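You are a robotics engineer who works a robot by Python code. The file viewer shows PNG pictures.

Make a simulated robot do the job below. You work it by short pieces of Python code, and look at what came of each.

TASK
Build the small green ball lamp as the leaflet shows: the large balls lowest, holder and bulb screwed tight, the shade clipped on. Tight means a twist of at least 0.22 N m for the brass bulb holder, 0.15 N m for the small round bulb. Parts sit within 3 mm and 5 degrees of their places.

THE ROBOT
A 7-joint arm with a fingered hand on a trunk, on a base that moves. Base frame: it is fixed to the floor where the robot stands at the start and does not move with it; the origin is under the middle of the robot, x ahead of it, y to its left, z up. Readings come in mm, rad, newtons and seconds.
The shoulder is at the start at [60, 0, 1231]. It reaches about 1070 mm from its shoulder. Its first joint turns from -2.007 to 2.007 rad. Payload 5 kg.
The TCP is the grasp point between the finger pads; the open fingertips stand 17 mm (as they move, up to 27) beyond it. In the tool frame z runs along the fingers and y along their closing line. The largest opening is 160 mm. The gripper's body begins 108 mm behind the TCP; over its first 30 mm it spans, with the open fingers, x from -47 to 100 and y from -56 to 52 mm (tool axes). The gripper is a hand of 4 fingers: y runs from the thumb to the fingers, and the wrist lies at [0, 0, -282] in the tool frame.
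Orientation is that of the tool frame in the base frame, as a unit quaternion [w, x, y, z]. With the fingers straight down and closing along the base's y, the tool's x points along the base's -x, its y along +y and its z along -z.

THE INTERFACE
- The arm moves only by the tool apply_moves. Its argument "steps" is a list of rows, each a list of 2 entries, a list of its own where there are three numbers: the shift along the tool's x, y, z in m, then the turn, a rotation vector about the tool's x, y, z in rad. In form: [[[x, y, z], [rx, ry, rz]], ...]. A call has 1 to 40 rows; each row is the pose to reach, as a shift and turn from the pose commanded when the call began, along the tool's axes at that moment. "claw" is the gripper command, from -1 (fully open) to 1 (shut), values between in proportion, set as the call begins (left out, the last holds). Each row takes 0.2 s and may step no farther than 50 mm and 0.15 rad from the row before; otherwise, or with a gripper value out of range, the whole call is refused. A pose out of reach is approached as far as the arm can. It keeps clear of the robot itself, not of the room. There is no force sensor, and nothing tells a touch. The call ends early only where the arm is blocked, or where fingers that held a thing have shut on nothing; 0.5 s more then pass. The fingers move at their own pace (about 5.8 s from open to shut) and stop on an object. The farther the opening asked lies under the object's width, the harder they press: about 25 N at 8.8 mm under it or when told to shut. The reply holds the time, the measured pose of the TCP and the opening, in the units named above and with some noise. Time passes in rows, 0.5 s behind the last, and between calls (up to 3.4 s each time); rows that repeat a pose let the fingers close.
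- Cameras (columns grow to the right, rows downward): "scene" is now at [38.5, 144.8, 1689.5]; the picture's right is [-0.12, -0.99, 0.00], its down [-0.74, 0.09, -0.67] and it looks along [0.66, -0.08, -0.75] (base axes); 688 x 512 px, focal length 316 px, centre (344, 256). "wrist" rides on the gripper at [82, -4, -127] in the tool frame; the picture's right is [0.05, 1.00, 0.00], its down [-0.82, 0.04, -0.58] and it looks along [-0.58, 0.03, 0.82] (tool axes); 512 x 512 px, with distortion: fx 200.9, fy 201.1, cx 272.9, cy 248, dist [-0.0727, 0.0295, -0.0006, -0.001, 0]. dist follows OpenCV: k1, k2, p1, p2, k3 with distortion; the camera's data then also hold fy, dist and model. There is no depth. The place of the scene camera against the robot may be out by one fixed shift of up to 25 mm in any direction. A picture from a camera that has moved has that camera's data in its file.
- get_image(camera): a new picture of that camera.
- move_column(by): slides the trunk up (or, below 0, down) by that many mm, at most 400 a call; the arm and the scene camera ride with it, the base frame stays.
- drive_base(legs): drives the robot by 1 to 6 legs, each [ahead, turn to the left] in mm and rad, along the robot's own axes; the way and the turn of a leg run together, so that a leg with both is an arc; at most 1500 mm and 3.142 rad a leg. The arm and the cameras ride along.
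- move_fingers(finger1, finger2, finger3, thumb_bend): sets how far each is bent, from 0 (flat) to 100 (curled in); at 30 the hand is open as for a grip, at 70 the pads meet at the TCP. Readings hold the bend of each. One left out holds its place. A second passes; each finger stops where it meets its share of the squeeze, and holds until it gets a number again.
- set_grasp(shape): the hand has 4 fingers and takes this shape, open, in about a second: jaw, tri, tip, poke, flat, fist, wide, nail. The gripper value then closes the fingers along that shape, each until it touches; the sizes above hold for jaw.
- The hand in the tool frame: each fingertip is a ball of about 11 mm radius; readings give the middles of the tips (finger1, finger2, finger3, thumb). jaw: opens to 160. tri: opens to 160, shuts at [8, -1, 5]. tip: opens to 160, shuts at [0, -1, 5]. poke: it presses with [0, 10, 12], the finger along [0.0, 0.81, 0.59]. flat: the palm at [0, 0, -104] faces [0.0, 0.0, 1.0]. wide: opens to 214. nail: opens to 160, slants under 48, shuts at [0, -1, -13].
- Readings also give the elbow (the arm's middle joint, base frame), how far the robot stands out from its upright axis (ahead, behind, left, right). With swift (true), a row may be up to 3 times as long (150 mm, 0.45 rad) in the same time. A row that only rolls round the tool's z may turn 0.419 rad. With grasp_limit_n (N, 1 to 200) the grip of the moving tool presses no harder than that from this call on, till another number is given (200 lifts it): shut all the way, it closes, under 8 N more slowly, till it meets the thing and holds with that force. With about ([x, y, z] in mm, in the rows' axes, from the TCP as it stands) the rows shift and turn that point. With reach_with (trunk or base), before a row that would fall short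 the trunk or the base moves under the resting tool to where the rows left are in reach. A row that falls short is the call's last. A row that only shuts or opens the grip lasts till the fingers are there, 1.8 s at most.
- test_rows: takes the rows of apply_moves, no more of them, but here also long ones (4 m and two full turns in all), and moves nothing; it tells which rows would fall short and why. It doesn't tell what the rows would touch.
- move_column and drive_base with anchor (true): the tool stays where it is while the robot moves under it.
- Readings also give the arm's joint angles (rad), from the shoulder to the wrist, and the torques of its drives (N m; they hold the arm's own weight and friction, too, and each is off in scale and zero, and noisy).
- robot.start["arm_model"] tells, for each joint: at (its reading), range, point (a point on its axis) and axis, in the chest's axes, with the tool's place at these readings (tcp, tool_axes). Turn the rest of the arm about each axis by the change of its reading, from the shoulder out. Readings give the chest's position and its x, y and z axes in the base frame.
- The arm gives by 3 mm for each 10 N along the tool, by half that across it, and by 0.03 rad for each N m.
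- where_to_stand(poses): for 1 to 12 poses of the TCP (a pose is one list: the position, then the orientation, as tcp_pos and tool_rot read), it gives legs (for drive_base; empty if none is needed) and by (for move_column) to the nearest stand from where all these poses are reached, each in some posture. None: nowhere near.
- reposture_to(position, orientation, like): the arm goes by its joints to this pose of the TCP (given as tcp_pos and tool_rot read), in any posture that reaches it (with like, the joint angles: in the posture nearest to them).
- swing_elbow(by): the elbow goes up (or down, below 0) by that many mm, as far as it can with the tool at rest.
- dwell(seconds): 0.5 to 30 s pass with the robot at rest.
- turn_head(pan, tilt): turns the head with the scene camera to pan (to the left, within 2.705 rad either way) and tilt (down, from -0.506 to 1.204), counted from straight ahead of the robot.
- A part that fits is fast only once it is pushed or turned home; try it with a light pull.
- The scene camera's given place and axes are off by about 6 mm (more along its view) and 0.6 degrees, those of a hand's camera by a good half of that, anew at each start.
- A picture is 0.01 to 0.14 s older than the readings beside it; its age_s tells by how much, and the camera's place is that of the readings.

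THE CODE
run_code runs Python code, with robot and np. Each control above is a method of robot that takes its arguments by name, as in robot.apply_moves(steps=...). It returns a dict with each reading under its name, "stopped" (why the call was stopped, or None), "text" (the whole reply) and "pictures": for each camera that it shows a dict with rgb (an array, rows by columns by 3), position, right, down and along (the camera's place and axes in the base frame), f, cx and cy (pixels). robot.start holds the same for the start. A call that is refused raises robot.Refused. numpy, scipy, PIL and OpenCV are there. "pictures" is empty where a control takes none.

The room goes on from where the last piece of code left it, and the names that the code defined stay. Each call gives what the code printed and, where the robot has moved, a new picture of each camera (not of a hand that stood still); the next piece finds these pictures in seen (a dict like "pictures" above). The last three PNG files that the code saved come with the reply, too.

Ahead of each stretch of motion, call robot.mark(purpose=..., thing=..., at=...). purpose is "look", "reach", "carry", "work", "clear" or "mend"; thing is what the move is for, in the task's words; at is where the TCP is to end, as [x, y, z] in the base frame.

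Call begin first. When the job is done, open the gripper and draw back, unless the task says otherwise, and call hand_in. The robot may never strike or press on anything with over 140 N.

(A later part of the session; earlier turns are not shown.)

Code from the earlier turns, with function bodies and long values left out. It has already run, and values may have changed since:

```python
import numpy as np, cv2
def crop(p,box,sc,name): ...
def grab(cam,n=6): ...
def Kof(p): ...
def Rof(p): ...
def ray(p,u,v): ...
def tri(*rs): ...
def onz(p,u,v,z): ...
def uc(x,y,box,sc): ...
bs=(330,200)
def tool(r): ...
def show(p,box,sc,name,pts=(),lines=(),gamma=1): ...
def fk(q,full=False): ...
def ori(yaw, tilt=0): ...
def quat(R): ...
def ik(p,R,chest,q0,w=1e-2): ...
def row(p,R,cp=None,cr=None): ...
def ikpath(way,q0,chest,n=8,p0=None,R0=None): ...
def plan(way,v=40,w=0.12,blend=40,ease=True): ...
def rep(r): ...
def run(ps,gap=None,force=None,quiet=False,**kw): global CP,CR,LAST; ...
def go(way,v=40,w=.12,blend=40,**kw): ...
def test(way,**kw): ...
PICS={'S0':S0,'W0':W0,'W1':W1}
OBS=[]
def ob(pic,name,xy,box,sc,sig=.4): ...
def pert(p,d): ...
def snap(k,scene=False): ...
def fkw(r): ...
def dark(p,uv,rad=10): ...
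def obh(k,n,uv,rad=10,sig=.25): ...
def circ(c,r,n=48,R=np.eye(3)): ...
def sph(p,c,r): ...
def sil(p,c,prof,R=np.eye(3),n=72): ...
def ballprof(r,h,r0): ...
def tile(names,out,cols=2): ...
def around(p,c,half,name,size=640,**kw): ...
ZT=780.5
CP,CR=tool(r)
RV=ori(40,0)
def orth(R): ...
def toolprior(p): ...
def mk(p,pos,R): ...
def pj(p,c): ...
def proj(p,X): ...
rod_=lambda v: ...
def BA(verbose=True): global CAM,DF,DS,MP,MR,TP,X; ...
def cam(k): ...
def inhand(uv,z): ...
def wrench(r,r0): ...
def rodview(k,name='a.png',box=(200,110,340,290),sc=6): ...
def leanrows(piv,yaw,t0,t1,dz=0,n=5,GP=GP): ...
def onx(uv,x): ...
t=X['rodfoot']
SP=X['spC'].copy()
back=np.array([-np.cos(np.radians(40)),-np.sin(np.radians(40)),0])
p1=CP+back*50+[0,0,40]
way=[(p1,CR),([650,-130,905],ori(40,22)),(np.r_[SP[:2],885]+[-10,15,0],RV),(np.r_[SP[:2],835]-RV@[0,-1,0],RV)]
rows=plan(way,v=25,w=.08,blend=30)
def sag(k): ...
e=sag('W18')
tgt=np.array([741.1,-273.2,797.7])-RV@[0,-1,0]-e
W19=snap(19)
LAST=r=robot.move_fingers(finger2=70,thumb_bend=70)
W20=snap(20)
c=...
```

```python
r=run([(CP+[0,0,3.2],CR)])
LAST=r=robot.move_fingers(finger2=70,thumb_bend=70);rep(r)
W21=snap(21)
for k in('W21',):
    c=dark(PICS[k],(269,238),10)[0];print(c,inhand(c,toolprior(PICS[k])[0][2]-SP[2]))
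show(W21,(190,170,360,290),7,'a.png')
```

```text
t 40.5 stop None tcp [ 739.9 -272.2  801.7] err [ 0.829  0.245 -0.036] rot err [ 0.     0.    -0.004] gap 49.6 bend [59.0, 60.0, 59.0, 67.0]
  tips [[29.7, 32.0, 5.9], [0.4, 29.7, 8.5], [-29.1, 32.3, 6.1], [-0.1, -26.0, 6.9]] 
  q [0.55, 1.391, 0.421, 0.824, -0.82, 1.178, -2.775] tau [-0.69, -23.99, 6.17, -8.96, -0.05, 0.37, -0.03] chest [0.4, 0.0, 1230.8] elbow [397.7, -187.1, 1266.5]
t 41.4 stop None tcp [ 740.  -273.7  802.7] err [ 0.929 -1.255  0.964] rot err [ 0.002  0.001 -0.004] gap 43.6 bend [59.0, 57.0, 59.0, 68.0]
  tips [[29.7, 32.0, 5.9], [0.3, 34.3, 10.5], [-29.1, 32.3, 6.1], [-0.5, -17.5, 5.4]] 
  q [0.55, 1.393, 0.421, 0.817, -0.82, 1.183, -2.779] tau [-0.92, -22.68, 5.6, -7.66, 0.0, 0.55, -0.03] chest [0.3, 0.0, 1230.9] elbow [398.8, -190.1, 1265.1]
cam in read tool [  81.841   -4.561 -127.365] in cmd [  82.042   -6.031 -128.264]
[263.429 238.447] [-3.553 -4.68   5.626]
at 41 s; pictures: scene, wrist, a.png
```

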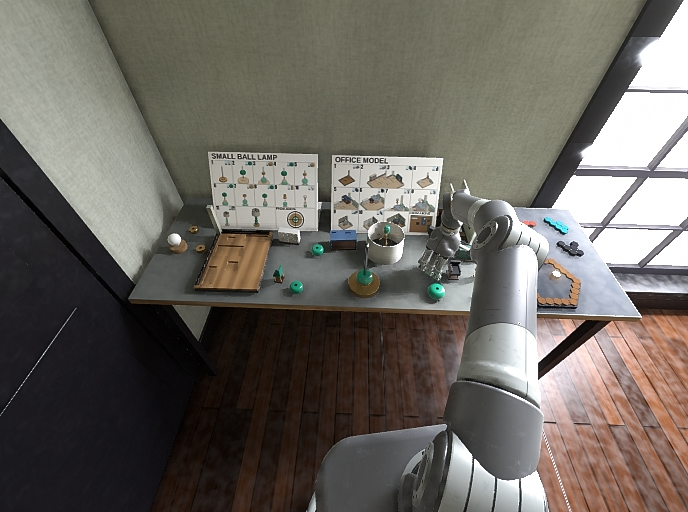

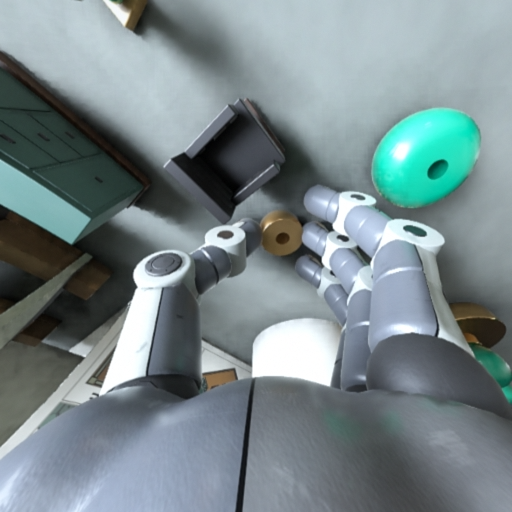

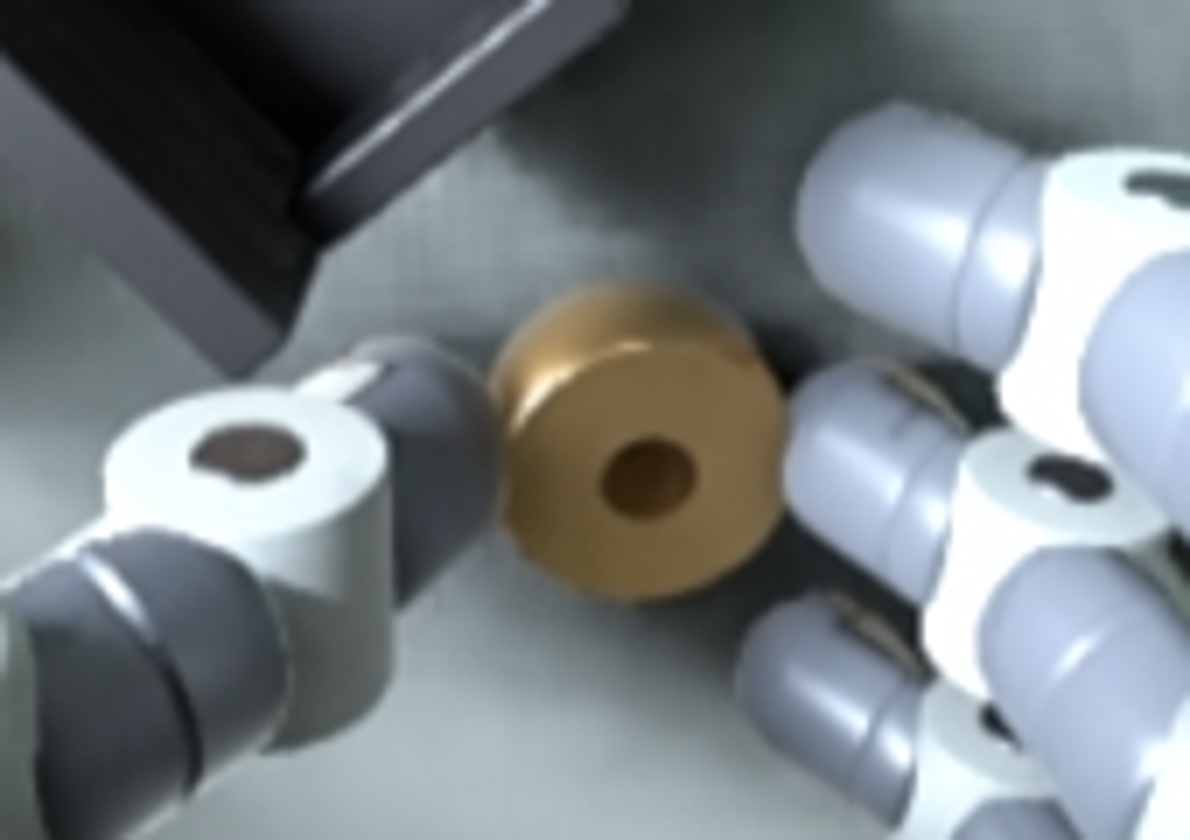

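```python
robot.mark(purpose='mend',thing='first brass spacer',at=[737.,-268.,798.])
r=run([(CP,CR),(CP+CR@[-.5,3,0],CR),(CP+CR@[-1,6,0],CR)],gap=52)
W22=snap(22)
show(W22,(190,170,360,290),7,'a.png')
```

```text
t 43.3 stop None tcp [ 736.2 -268.   802.4] err [ 0.219 -0.794  0.664] rot err [ 0.     0.    -0.004] gap 53.4 bend [57.0, 57.0, 57.0, 57.0]
  tips [[30.2, 37.0, 6.0], [-0.6, 36.1, 6.4], [-30.0, 36.8, 6.0], [-0.6, -39.3, 3.5]] 
  q [0.553, 1.374, 0.421, 0.862, -0.819, 1.155, -2.752] tau [-0.41, -23.64, 6.02, -9.08, -0.1, 0.26, -0.05] chest [0.3, 0.0, 1230.8] elbow [395.5, -186.6, 1271.0]
cam in read tool [  82.901   -4.251 -127.9  ] in cmd [  83.26    -4.668 -128.564]
at 43 s; pictures: scene, wrist, a.png
```

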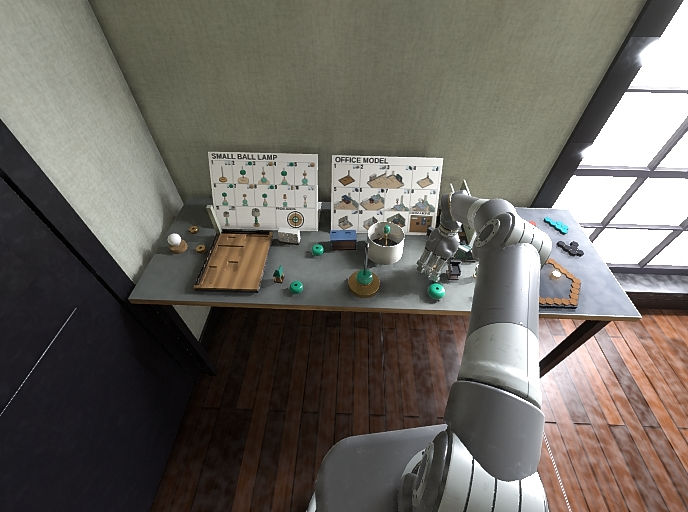

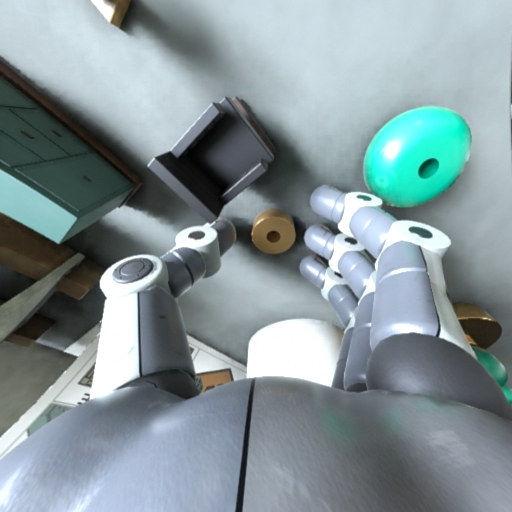

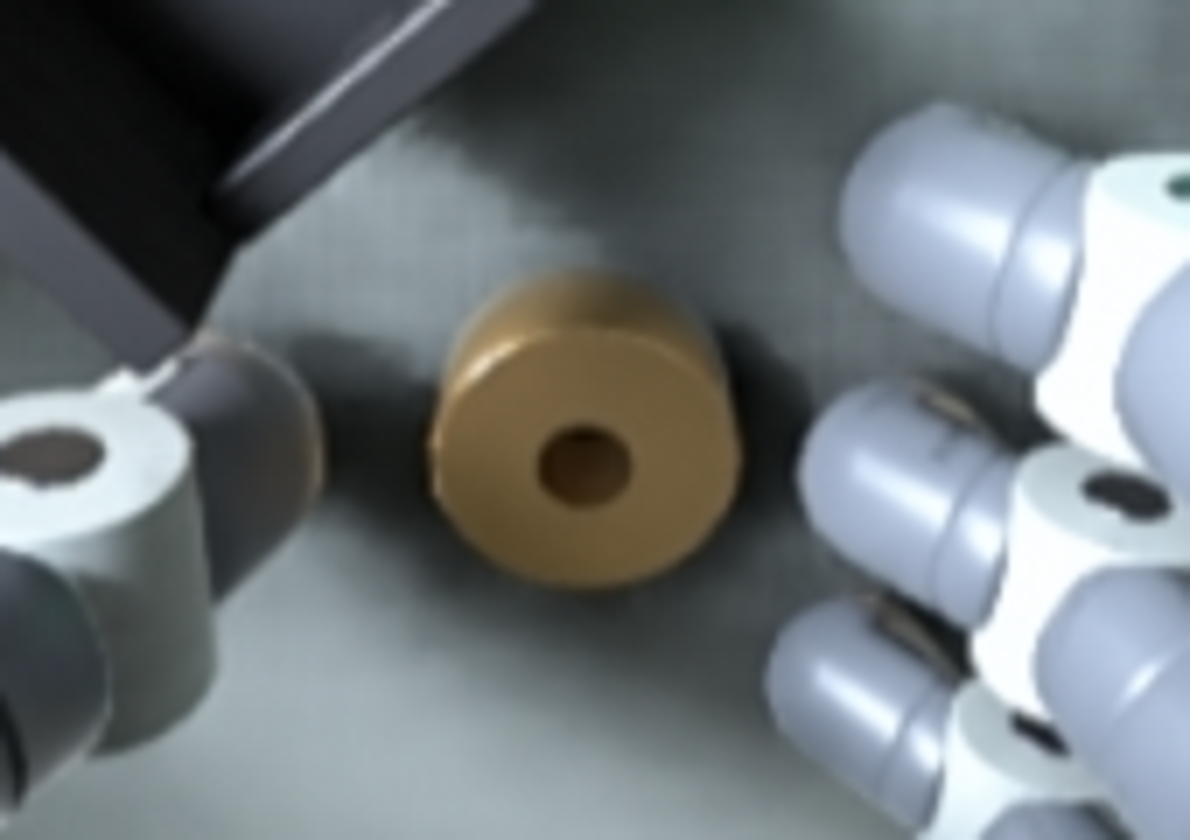

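```python
c=dark(W22,(273,236),10)[0];p,R,_=toolprior(W22);h=inhand(c,p[2]-SP[2]);print(c,h,p)
tgt=CP+CR@[h[0],h[1]+.3,0]+[0,0,798.3-p[2]]
r=run([(tgt,CR)],quiet=True)
W23=snap(23)
r=run([(CP,CR)],gap=0,force=5)
W24=snap(24)
for k in('W23','W24'):
    c=dark(PICS[k],(269,238),10)[0];print(c,inhand(c,toolprior(PICS[k])[0][2]-SP[2]))
show(W24,(190,170,360,290),7,'a.png')
```

```text
[272.887 236.127] [-0.935  2.622  5.468] [ 736.03  -268.265  802.23 ]
cam in read tool [  81.637   -5.255 -125.766] in cmd [  82.432   -5.022 -127.194]
t 47.0 stop None tcp [ 734.6 -265.2  799.4] err [-0.219 -0.834  1.594] rot err [ 0.     0.    -0.004] gap 21.7 bend [71.0, 62.0, 71.0, 62.0]
  tips [[29.4, 9.1, 4.8], [-0.4, 27.7, 5.2], [-30.7, 9.1, 5.2], [0.4, -27.5, 3.9]] 
  q [0.553, 1.374, 0.421, 0.874, -0.817, 1.141, -2.74] tau [-0.96, -21.91, 5.99, -7.65, 0.02, 0.6, -0.07] chest [0.3, 0.0, 1230.8] elbow [395.5, -186.6, 1271.0]
cam in read tool [  81.39    -4.467 -126.6  ] in cmd [  82.111   -4.639 -128.194]
[268.156 237.512] [ 0.088 -1.017  1.545]
[270.633 237.695] [-0.155  0.871  1.823]
at 47 s; pictures: scene, wrist, a.png
```

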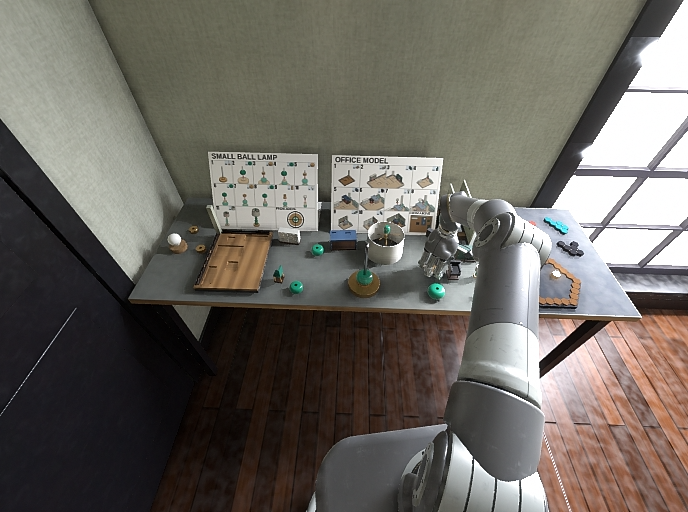

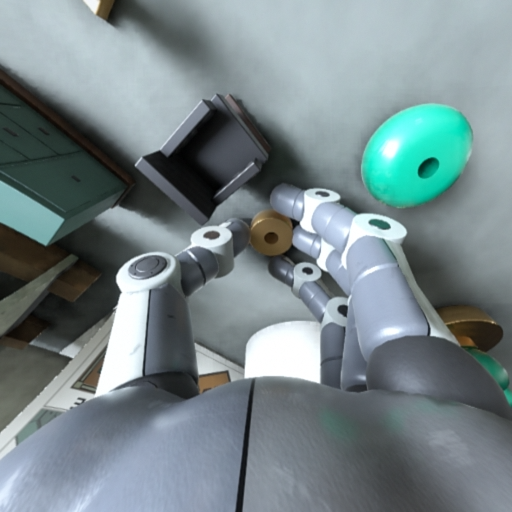

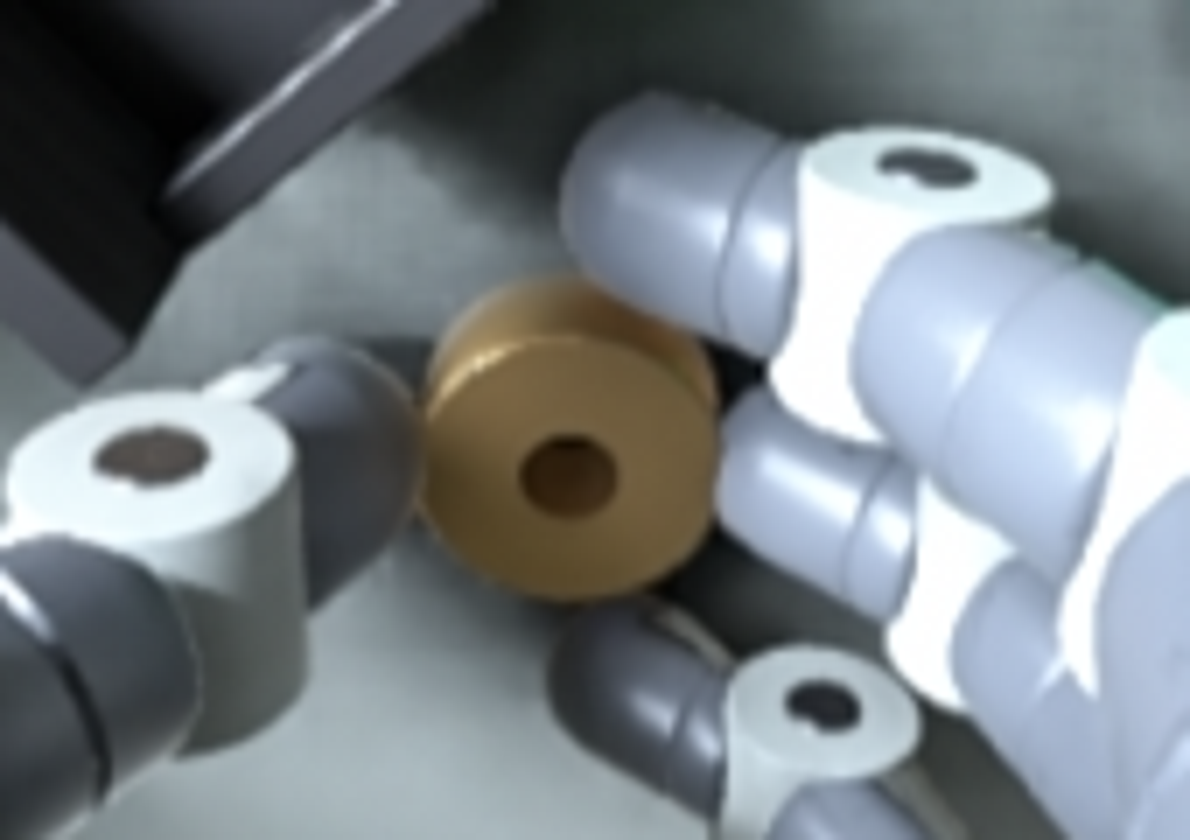

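```python
robot.mark(purpose='carry',thing='first brass spacer',at=[697.,-2.,866.])
r=run([(CP+[0,0,z],CR) for z in (.8,1.6,4,10,18)])
W25=snap(25)
c=dark(W25,(269,238),10)[0];print(c,inhand(c,1.8))
show(W25,(190,170,360,290),7,'a.png')
```

```text
t 48.5 stop None tcp [ 735.6 -263.7  815.4] err [ 0.781  0.666 -0.406] rot err [ 0.     0.    -0.004] gap 20.0 bend [71.0, 62.0, 71.0, 63.0]
  tips [[30.7, 8.3, 5.0], [-0.4, 27.7, 5.2], [-30.0, 7.3, 4.6], [0.3, -25.7, 4.3]] 
  q [0.555, 1.339, 0.422, 0.901, -0.815, 1.154, -2.74] tau [-1.34, -24.37, 5.8, -9.15, -0.13, 0.19, -0.03] chest [0.5, 0.1, 1230.8] elbow [396.4, -192.0, 1284.4]
cam in read tool [  81.698   -4.211 -127.1  ] in cmd [  80.687   -3.876 -126.694]
[265.186 240.982] [-3.339 -3.181  1.8  ]
at 48 s; pictures: scene, wrist, a.png
```

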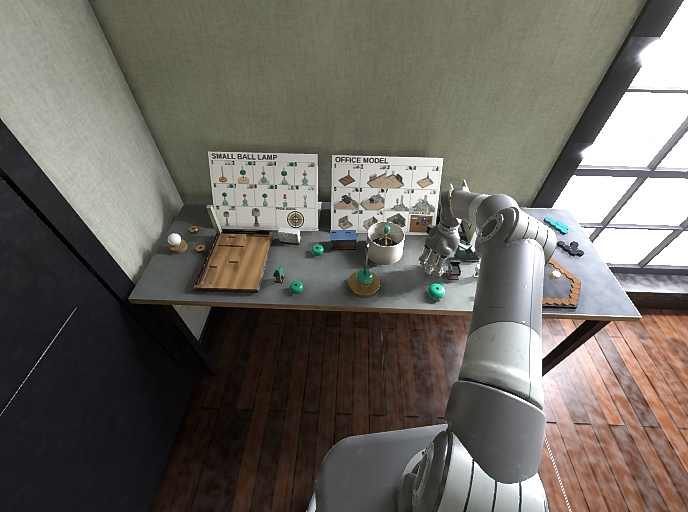

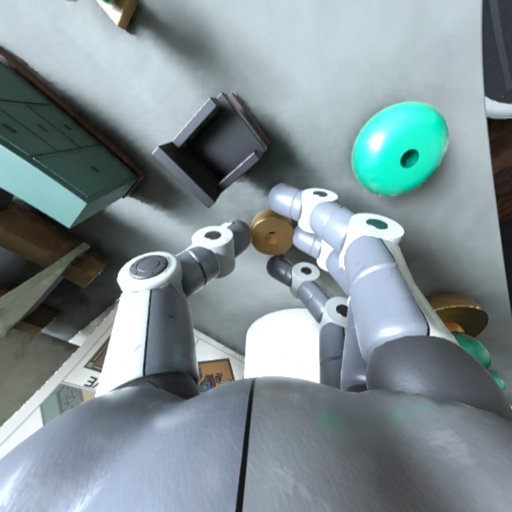

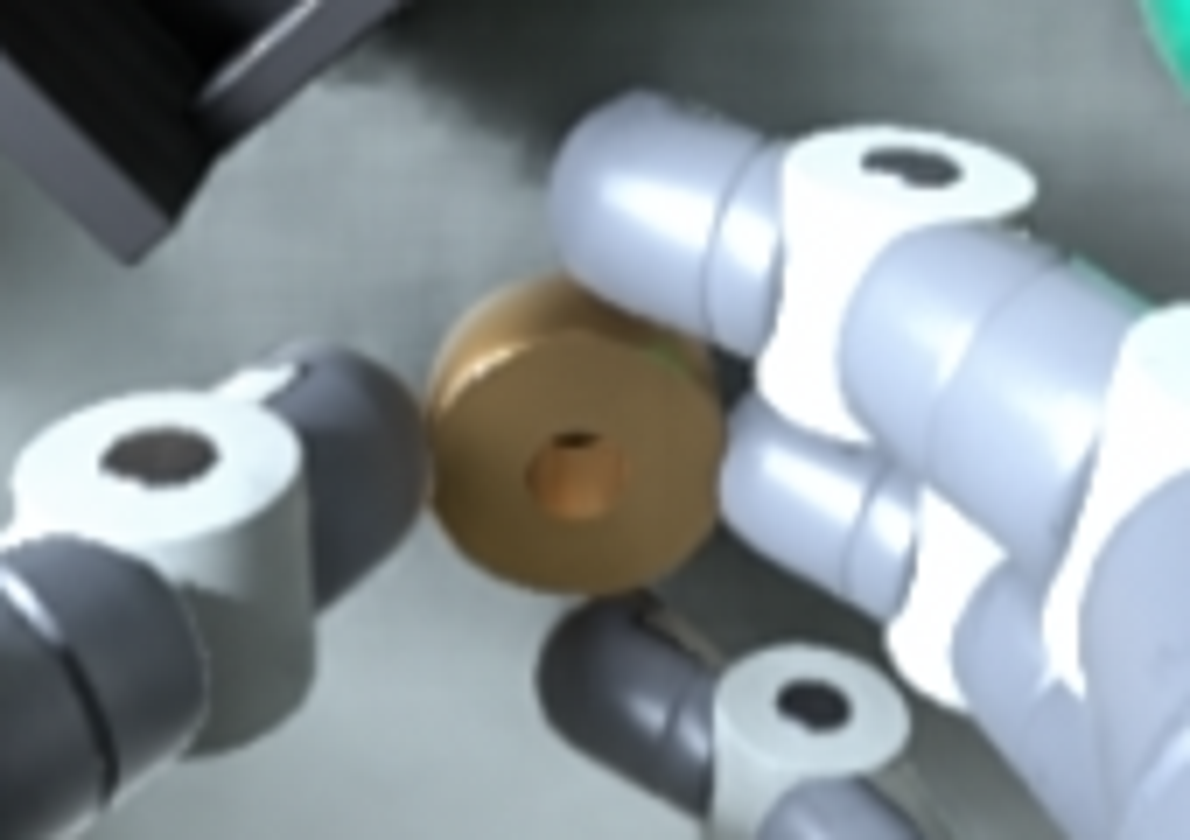

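```python
ROD=X['rodtip'].copy()
H=inhand((271.9,237.2),2.0);print(H)
ES=np.mean([sag('W11'),sag('W12'),sag('W13')],0);print(ES)
pH=ROD+[0,0,16+5]-RV@H-ES
r=go([(CP+[-3,10,80],RV),(pH+[4,-75,15],RV),(pH+[0,0,12],RV),(pH,RV)],v=28,blend=40)
W26=snap(26)
def heldview(k,H,rad,h,name='a.png',box=(215,140,325,275),sc=9):
    p,R,_=toolprior(PICS[k]);t=X['rodfoot'];y=R[:,1]
    show(cam(k),box,sc,name,pts=[t,ROD,p+R@H],lines=[circ(t,24),circ(t-[0,0,12],55),[t+y*4.7,ROD+y*4.7],[t-y*4.7,ROD-y*4.7],circ(p+R@H,5.3,R=R),circ(p+R@H,rad,R=R),circ(p+R@(H+[0,0,h]),rad,R=R)])
    print('hole bottom',p+R@(H+[0,0,h]),ROD)
heldview('W26',H,16.5,16)
```

```text
[0.226 1.817 2.   ]
[ 2.045  0.625 -0.246]
t 52.0 stop None tcp [ 701.    -2.6 1019.7] err [ 2.957 -0.063 -1.78 ] rot err [-0.004  0.005 -0.004] gap 20.2 bend [71.0, 62.0, 71.0, 63.0]
  tips [[29.9, 7.5, 4.8], [-0.4, 27.7, 5.2], [-29.5, 6.7, 4.7], [0.3, -25.7, 4.3]] 
  q [0.335, 0.813, 0.518, 1.41, -0.77, 1.22, -2.33] tau [-0.1, -19.7, 7.52, -9.83, -0.03, 0.14, -0.03] chest [0.4, 0.1, 1231.1] elbow [352.0, -83.2, 1473.2]
cam in read tool [  83.292   -4.191 -128.376] in cmd [  80.27   -5.83 -127.12]
hole bottom [ 699.054   -1.792 1002.129] [698.747  -0.667 998.235]
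at 52 s; pictures: scene, wrist, a.png
```

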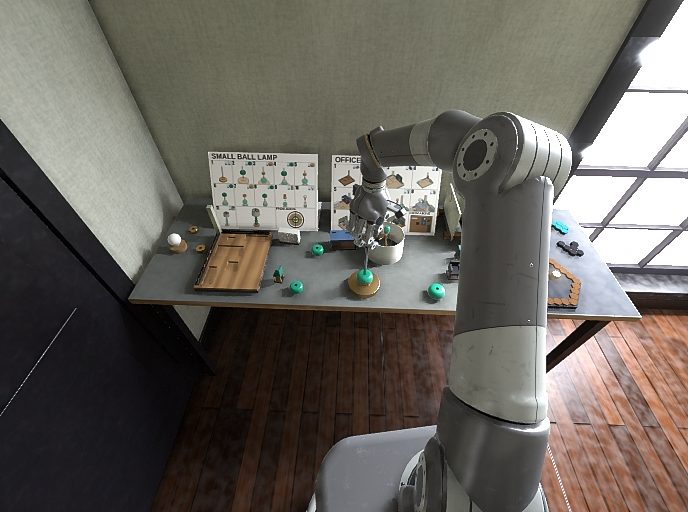

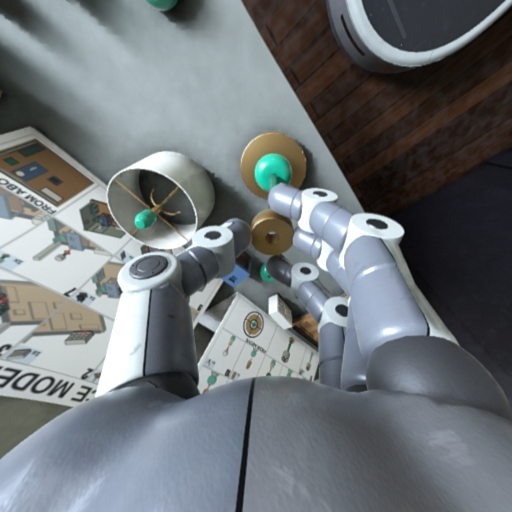

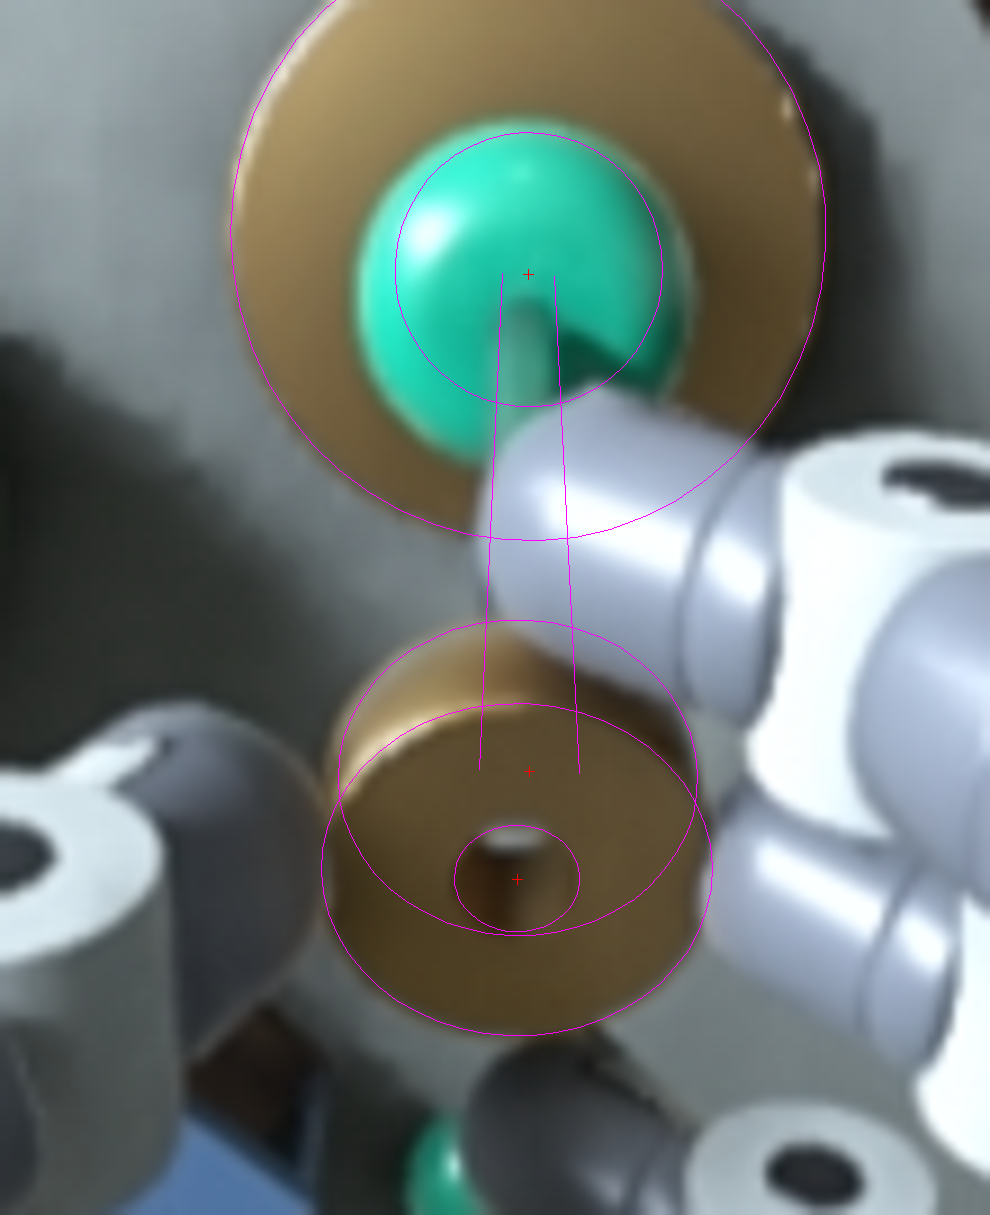

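```python
r0=LAST
r=run([(CP+[-.5,.3,-z],CR) for z in (1.5,3.5,5.5,7.5,9.5)])
W27=snap(27);print(wrench(r,r0));heldview('W27',H,16.5,16)
```

```text
t 53.3 stop None tcp [ 699.2   -1.7 1010.4] err [ 1.657  0.537 -1.58 ] rot err [-0.001  0.004 -0.004] gap 20.2 bend [71.0, 62.0, 71.0, 63.0]
  tips [[29.7, 7.9, 4.6], [-0.4, 27.7, 5.2], [-29.5, 6.7, 4.7], [0.3, -25.7, 4.3]] 
  q [0.333, 0.824, 0.517, 1.421, -0.768, 1.196, -2.314] tau [-0.67, -20.04, 7.1, -9.22, -0.11, 0.26, 0.03] chest [0.6, 0.2, 1231.0] elbow [357.0, -78.3, 1471.3]
cam in read tool [  80.884   -4.984 -127.503] in cmd [  78.81    -5.489 -126.22 ]
[0.584 0.246 0.086]
hole bottom [698.084   0.054 992.022] [698.747  -0.667 998.235]
at 53 s; pictures: scene, wrist, a.png
```

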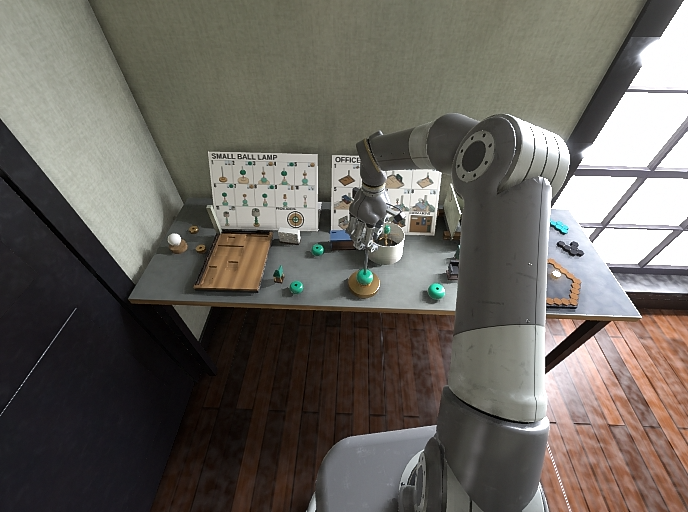

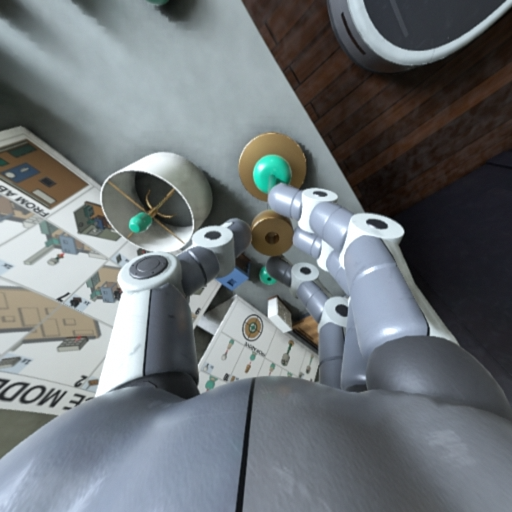

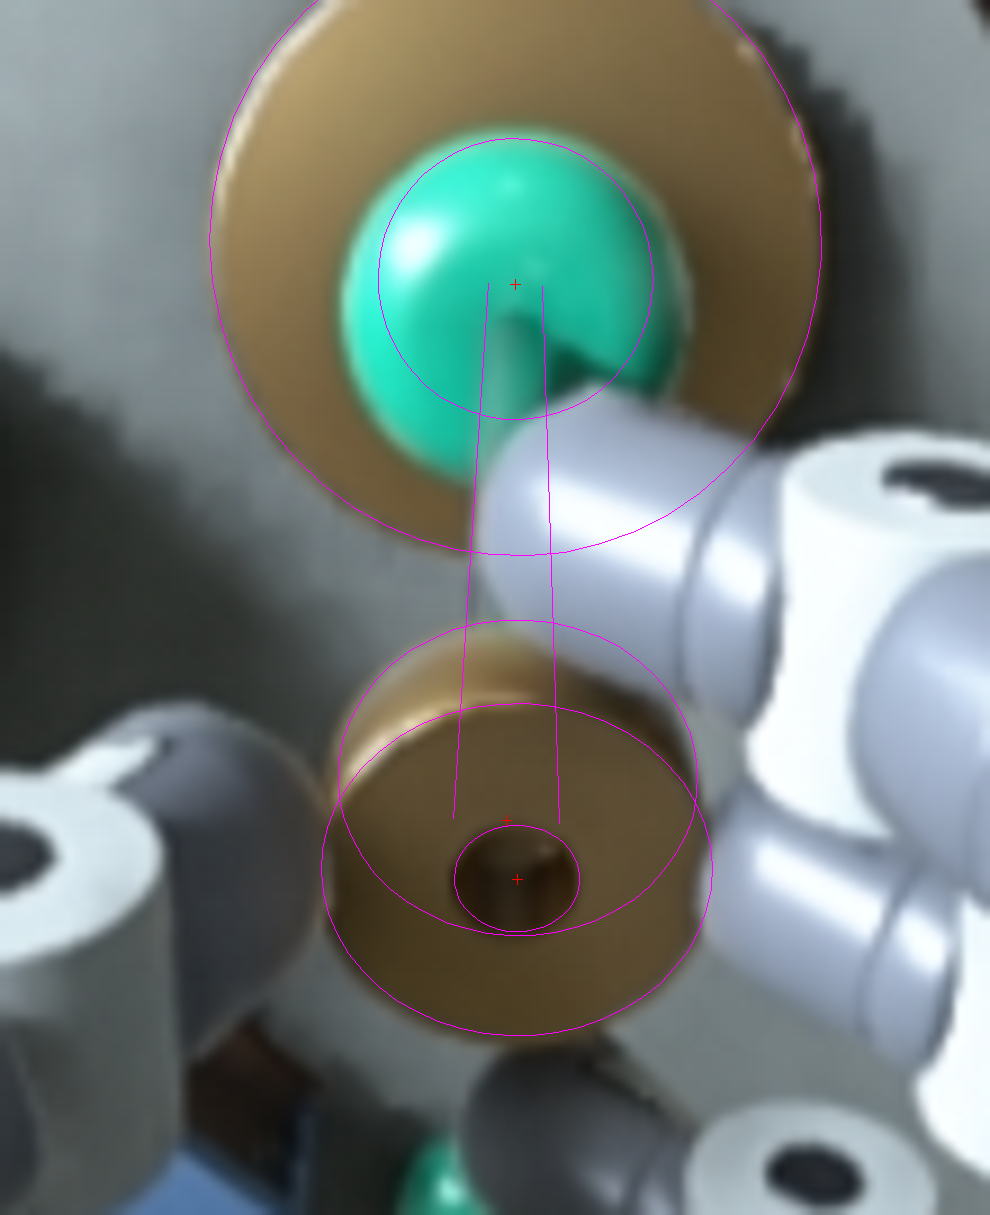

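```python
GP=np.array([0,1.8,5.]);piv=CP+CR@GP
def slide(piv,GP,yaw,zs,ts,dxy=(0,0)):
    return [(np.r_[piv[:2]+np.array(dxy)*t/max(max(ts),1),z]-ori(yaw,t)@GP,ori(yaw,t)) for z,t in zip(zs,ts)]
zs=[1000,992,982,971,960,949,938,927,916,905,894,884,877,873.5];ts=[0,0,1,4,8.5,13,17.5,22,26.5,30,32,32,32,32]
r=run(slide(piv,GP,40,zs,ts,(1.3,1.2)))
W28=snap(28);rodview('W28',box=(190,130,370,300),sc=6)
p,R,_=toolprior(W28);print('pivot',p+R@GP,'f1',p+R@r['fingertips'][0])
```

```text
t 56.5 stop None tcp [698.7  -3.2 877.2] err [ 1.886 -0.459 -0.54 ] rot err [-0.001  0.005 -0.004] gap 20.3 bend [71.0, 62.0, 71.0, 63.0]
  tips [[29.7, 7.9, 4.6], [-0.4, 27.7, 5.2], [-29.5, 6.7, 4.7], [-0.3, -26.4, 4.4]] 
  q [0.723, 1.035, 0.688, 1.803, -0.595, 0.192, -2.192] tau [-0.88, -18.74, 12.76, -5.46, 0.04, -1.09, 0.06] chest [0.6, 0.0, 1231.0] elbow [337.2, -213.8, 1402.5]
cam in read tool [  83.585   -5.368 -126.293] in cmd [  82.367   -6.501 -125.592]
pivot [699.833  -0.302 872.229] f1 [676.36  -11.853 856.898]
at 56 s; pictures: scene, wrist, a.png
```

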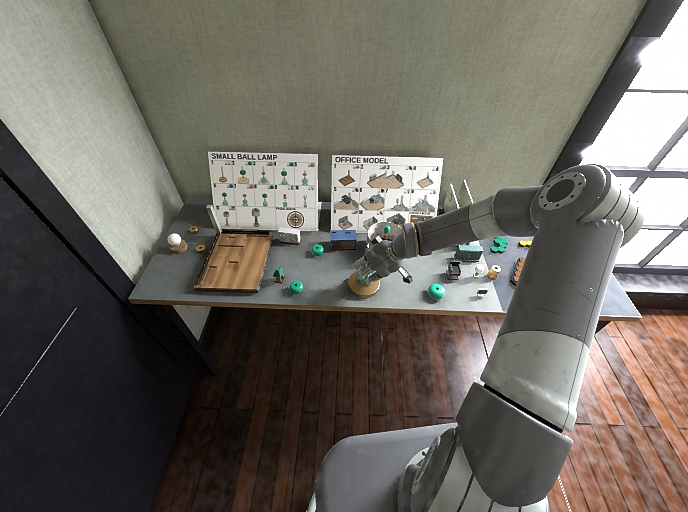

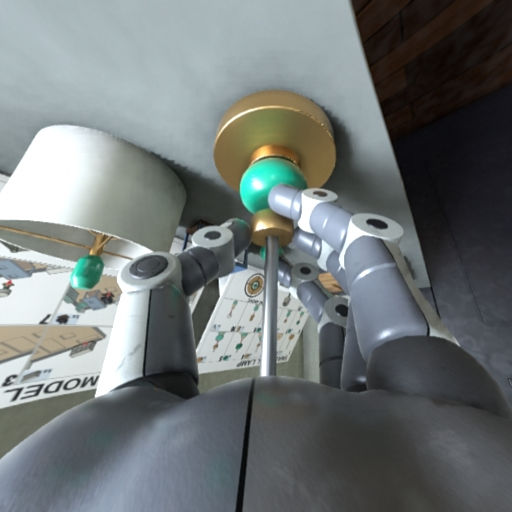

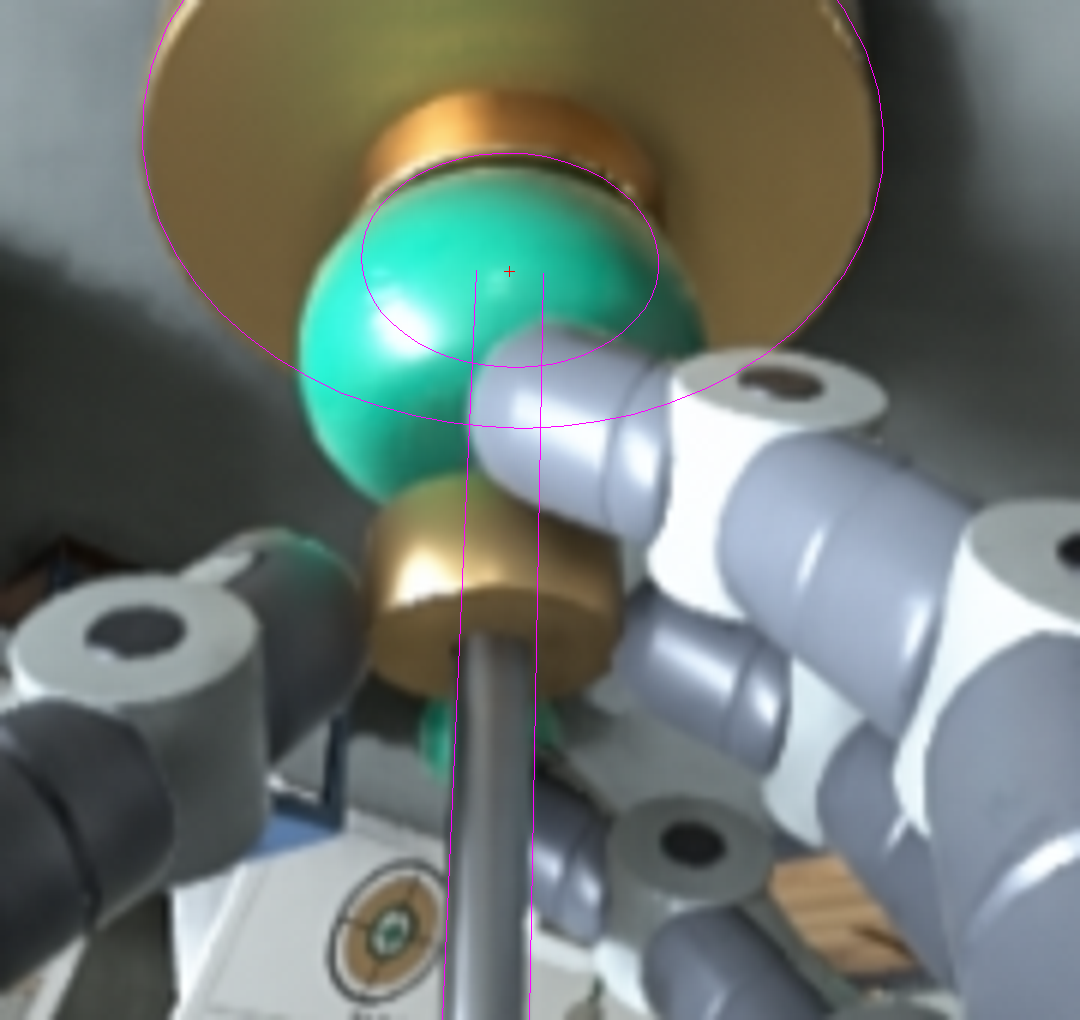

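```python
robot.mark(purpose='clear',thing='first brass spacer',at=list(map(float,CP+back*50+[0,0,15])))
r=run([(CP,CR)],gap=72,force=10)
assert r['fingertips'][2][1]>26
L2=X['L2hole'].copy()
robot.mark(purpose='reach',thing='second large ball',at=[635.,-240.,800.])
way=[(CP+back*52+[0,0,14],CR),([635,-150,885],ori(40,12)),(np.r_[L2[:2],865]+[0,10,0],RV),(np.r_[L2[:2],838]-RV@[0,-1,0],RV)]
r=go(way,v=28,w=.09,blend=30)
W29=snap(29)
obh('W29','L2hole',proj(cam('W29'),L2)[0],11)
print(onz(cam('W29'),*OBS[-1][2],L2[2]),L2,sag('W29'))
```

```text
t 57.8 stop None tcp [698.3  -3.  877.2] err [ 1.486 -0.259 -0.54 ] rot err [-0.003  0.004 -0.005] gap 72.3 bend [52.0, 51.0, 53.0, 52.0]
  tips [[29.2, 47.2, 6.1], [0.7, 47.2, 6.3], [-30.1, 45.0, 5.9], [0.8, -48.6, 3.5]] 
  q [0.723, 1.033, 0.686, 1.805, -0.595, 0.192, -2.192] tau [-0.66, -17.35, 12.13, -4.8, -0.04, -0.7, 0.02] chest [0.4, 0.1, 1231.0] elbow [336.9, -212.1, 1406.8]
t 60.6 stop None tcp [ 635.  -240.9  837.1] err [ 0.955 -1.303 -0.9  ] rot err [-0.004  0.005  0.004] gap 71.7 bend [52.0, 52.0, 52.0, 52.0]
  tips [[30.0, 46.5, 7.1], [1.2, 46.7, 5.9], [-29.4, 45.7, 6.6], [0.8, -48.6, 3.5]] 
  q [0.7, 1.075, 0.457, 1.459, -0.841, 0.878, -2.499] tau [-0.91, -21.06, 7.46, -6.88, -0.16, 0.13, 0.06] chest [0.5, 0.0, 1231.1] elbow [343.0, -215.9, 1383.5]
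cam in read tool [  82.361   -5.631 -127.483] in cmd [  81.635   -7.609 -127.1  ]
W29 L2hole [270.782 223.758] [10.995 12.261]
[ 634.649 -241.173  814.525] [ 634.688 -240.363  814.525] [ 1.55  -1.735 -0.79 ]
at 61 s; pictures: scene, wrist
```

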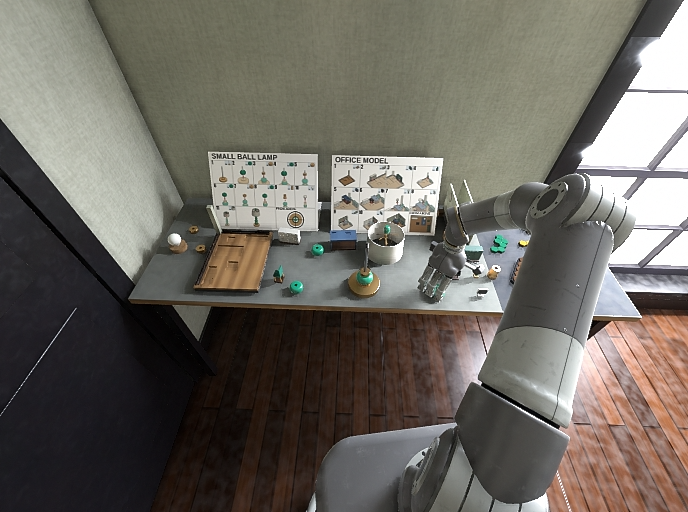

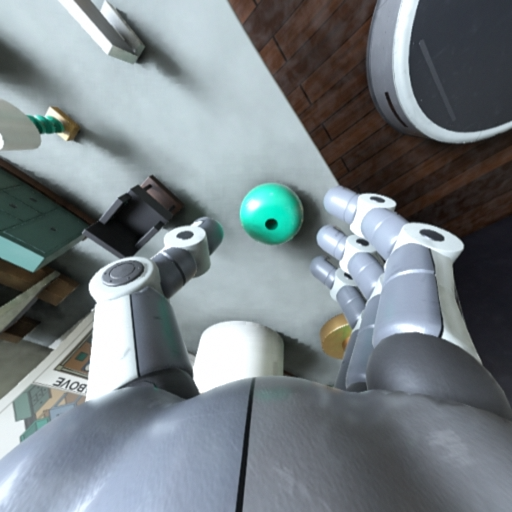

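```python
tgt=np.r_[634.7,-240.7,799.8]-RV@[0,-.5,0]-sag('W29')*[.8,.5,.3]
r=go([(tgt,RV)],v=15,quiet=True)
r=run([(CP,CR)],gap=0,force=10)
W30=snap(30);c30=dark(W30,(270,250),12)[0];zh=toolprior(W30)[0][2]-L2[2];print(c30,inhand(c30,zh))
robot.mark(purpose='carry',thing='second large ball',at=[698.,-1.,890.])
H=inhand(c30,zh)
assert np.abs(H[:2]).max()<2.5
ES=np.mean([sag(k) for k in('W11','W12','W13','W26','W27')],0);print(ES)
pH=ROD+[0,0,34+5]-RV@H-ES
def liftplan(way,steps=(3,9,19),**kw):
    global CP
    c=CP.copy();rows=[(c+[0,0,z],CR) for z in steps];CP=rows[-1][0]
    try: rows+=plan(way,**kw)
    finally: CP=c
    return rows
r=run(liftplan([(CP+[5,15,90],RV),(pH+[-15,-75,10],RV),(pH+[0,0,12],RV),(pH,RV)],v=30))
W31=snap(31);c=dark(W31,(270,250),12)[0];H=inhand(c,zh);print(c,H)
heldview('W31',H,13,34,box=(205,120,335,285),sc=7)
```

```text
t 64.6 stop None tcp [ 632.2 -239.4  799.4] err [-0.938  0.05  -0.637] rot err [-0.005  0.002  0.002] gap 41.7 bend [66.0, 58.0, 66.0, 56.0]
  tips [[29.9, 18.9, 5.9], [0.2, 35.1, 6.3], [-29.5, 19.7, 6.0], [0.0, -39.8, 3.9]] 
  q [0.682, 1.141, 0.435, 1.435, -0.852, 0.824, -2.468] tau [-0.85, -21.2, 7.9, -6.69, -0.12, 0.25, -0.01] chest [0.5, 0.0, 1231.0] elbow [356.2, -216.2, 1357.9]
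cam in read tool [  79.926   -5.281 -127.379] in cmd [  79.947   -4.519 -127.163]
[266.664 249.896] [  0.403  -1.72  -14.965]
[ 2.101  0.494 -0.811]
t 68.5 stop None tcp [ 697.6    0.9 1020.5] err [ 1.75   0.484 -2.58 ] rot err [-0.005  0.002  0.002] gap 41.8 bend [66.0, 58.0, 66.0, 56.0]
  tips [[29.8, 19.1, 6.8], [0.2, 35.1, 6.3], [-29.5, 19.7, 6.0], [0.0, -39.8, 3.9]] 
  q [0.349, 0.815, 0.55, 1.419, -0.799, 1.223, -2.311] tau [0.15, -20.33, 7.96, -9.31, -0.07, 0.05, 0.04] chest [0.4, 0.4, 1231.1] elbow [352.2, -82.9, 1475.0]
cam in read tool [  80.337   -4.678 -128.179] in cmd [  78.016   -5.311 -126.02 ]
[266.734 249.243] [  0.959  -1.691 -14.965]
hole bottom [ 698.7     -0.859 1001.708] [698.747  -0.667 998.235]
at 69 s; pictures: scene, wrist, a.png
```

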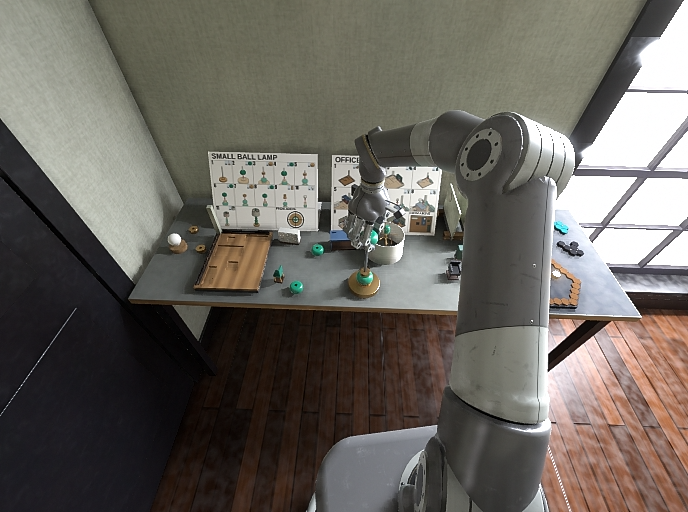

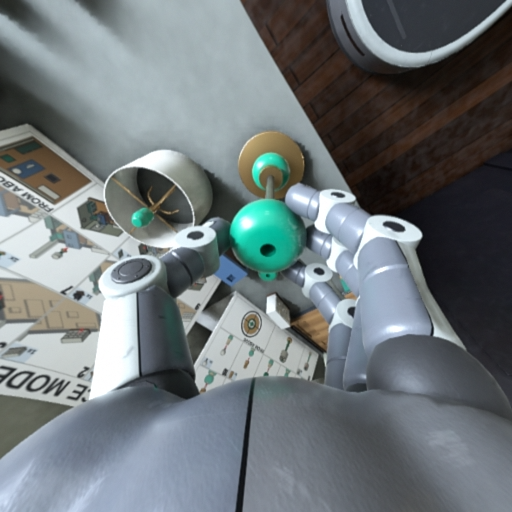

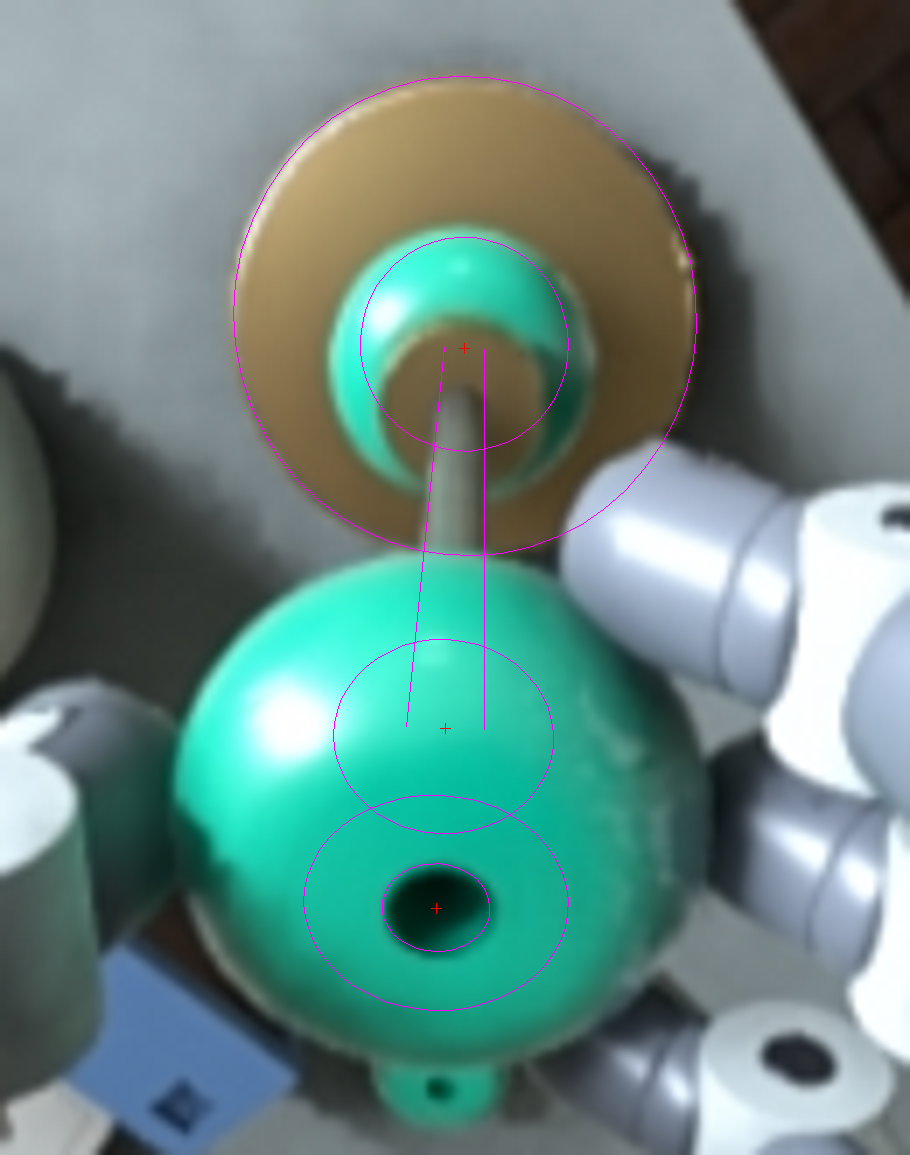

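```python
r0=LAST
r=run([(CP+[0,0,-z],CR) for z in (1.5,3.5,6,9)])
W32=snap(32);c2=dark(W32,(270,250),12)[0];F=wrench(r,r0);print(c2,F)
assert np.linalg.norm(c2-c)<1.2 and F[2]<3
r=go([(np.r_[CP[:2],901],CR)],v=18)
W33=snap(33);print(wrench(r,r0))
rodview('W33',box=(190,120,350,400),sc=4.5)
```

```text
t 69.7 stop None tcp [ 697.9    1.5 1014.1] err [2.05  1.084 0.02 ] rot err [-0.003  0.001  0.004] gap 41.8 bend [66.0, 58.0, 66.0, 56.0]
  tips [[29.8, 19.1, 6.8], [0.2, 35.1, 6.3], [-29.5, 19.7, 6.0], [0.0, -39.8, 3.9]] 
  q [0.349, 0.82, 0.548, 1.429, -0.798, 1.201, -2.299] tau [0.55, -18.36, 6.42, -7.06, -0.06, 0.68, 0.07] chest [-0.1, 0.1, 1232.1] elbow [355.3, -83.6, 1471.4]
cam in read tool [  81.921   -4.462 -127.285] in cmd [  79.308   -5.14  -127.52 ]
[266.768 249.365] [2.715 0.901 3.019]
Traceback (most recent call last):
  File "code43", line 5, in <module>
    assert np.linalg.norm(c2-c)<1.2 and F[2]<3
           ^^^^^^^^^^^^^^^^^^^^^^^^^^^^^^^^^^^
AssertionError
at 70 s; pictures: scene, wrist
```

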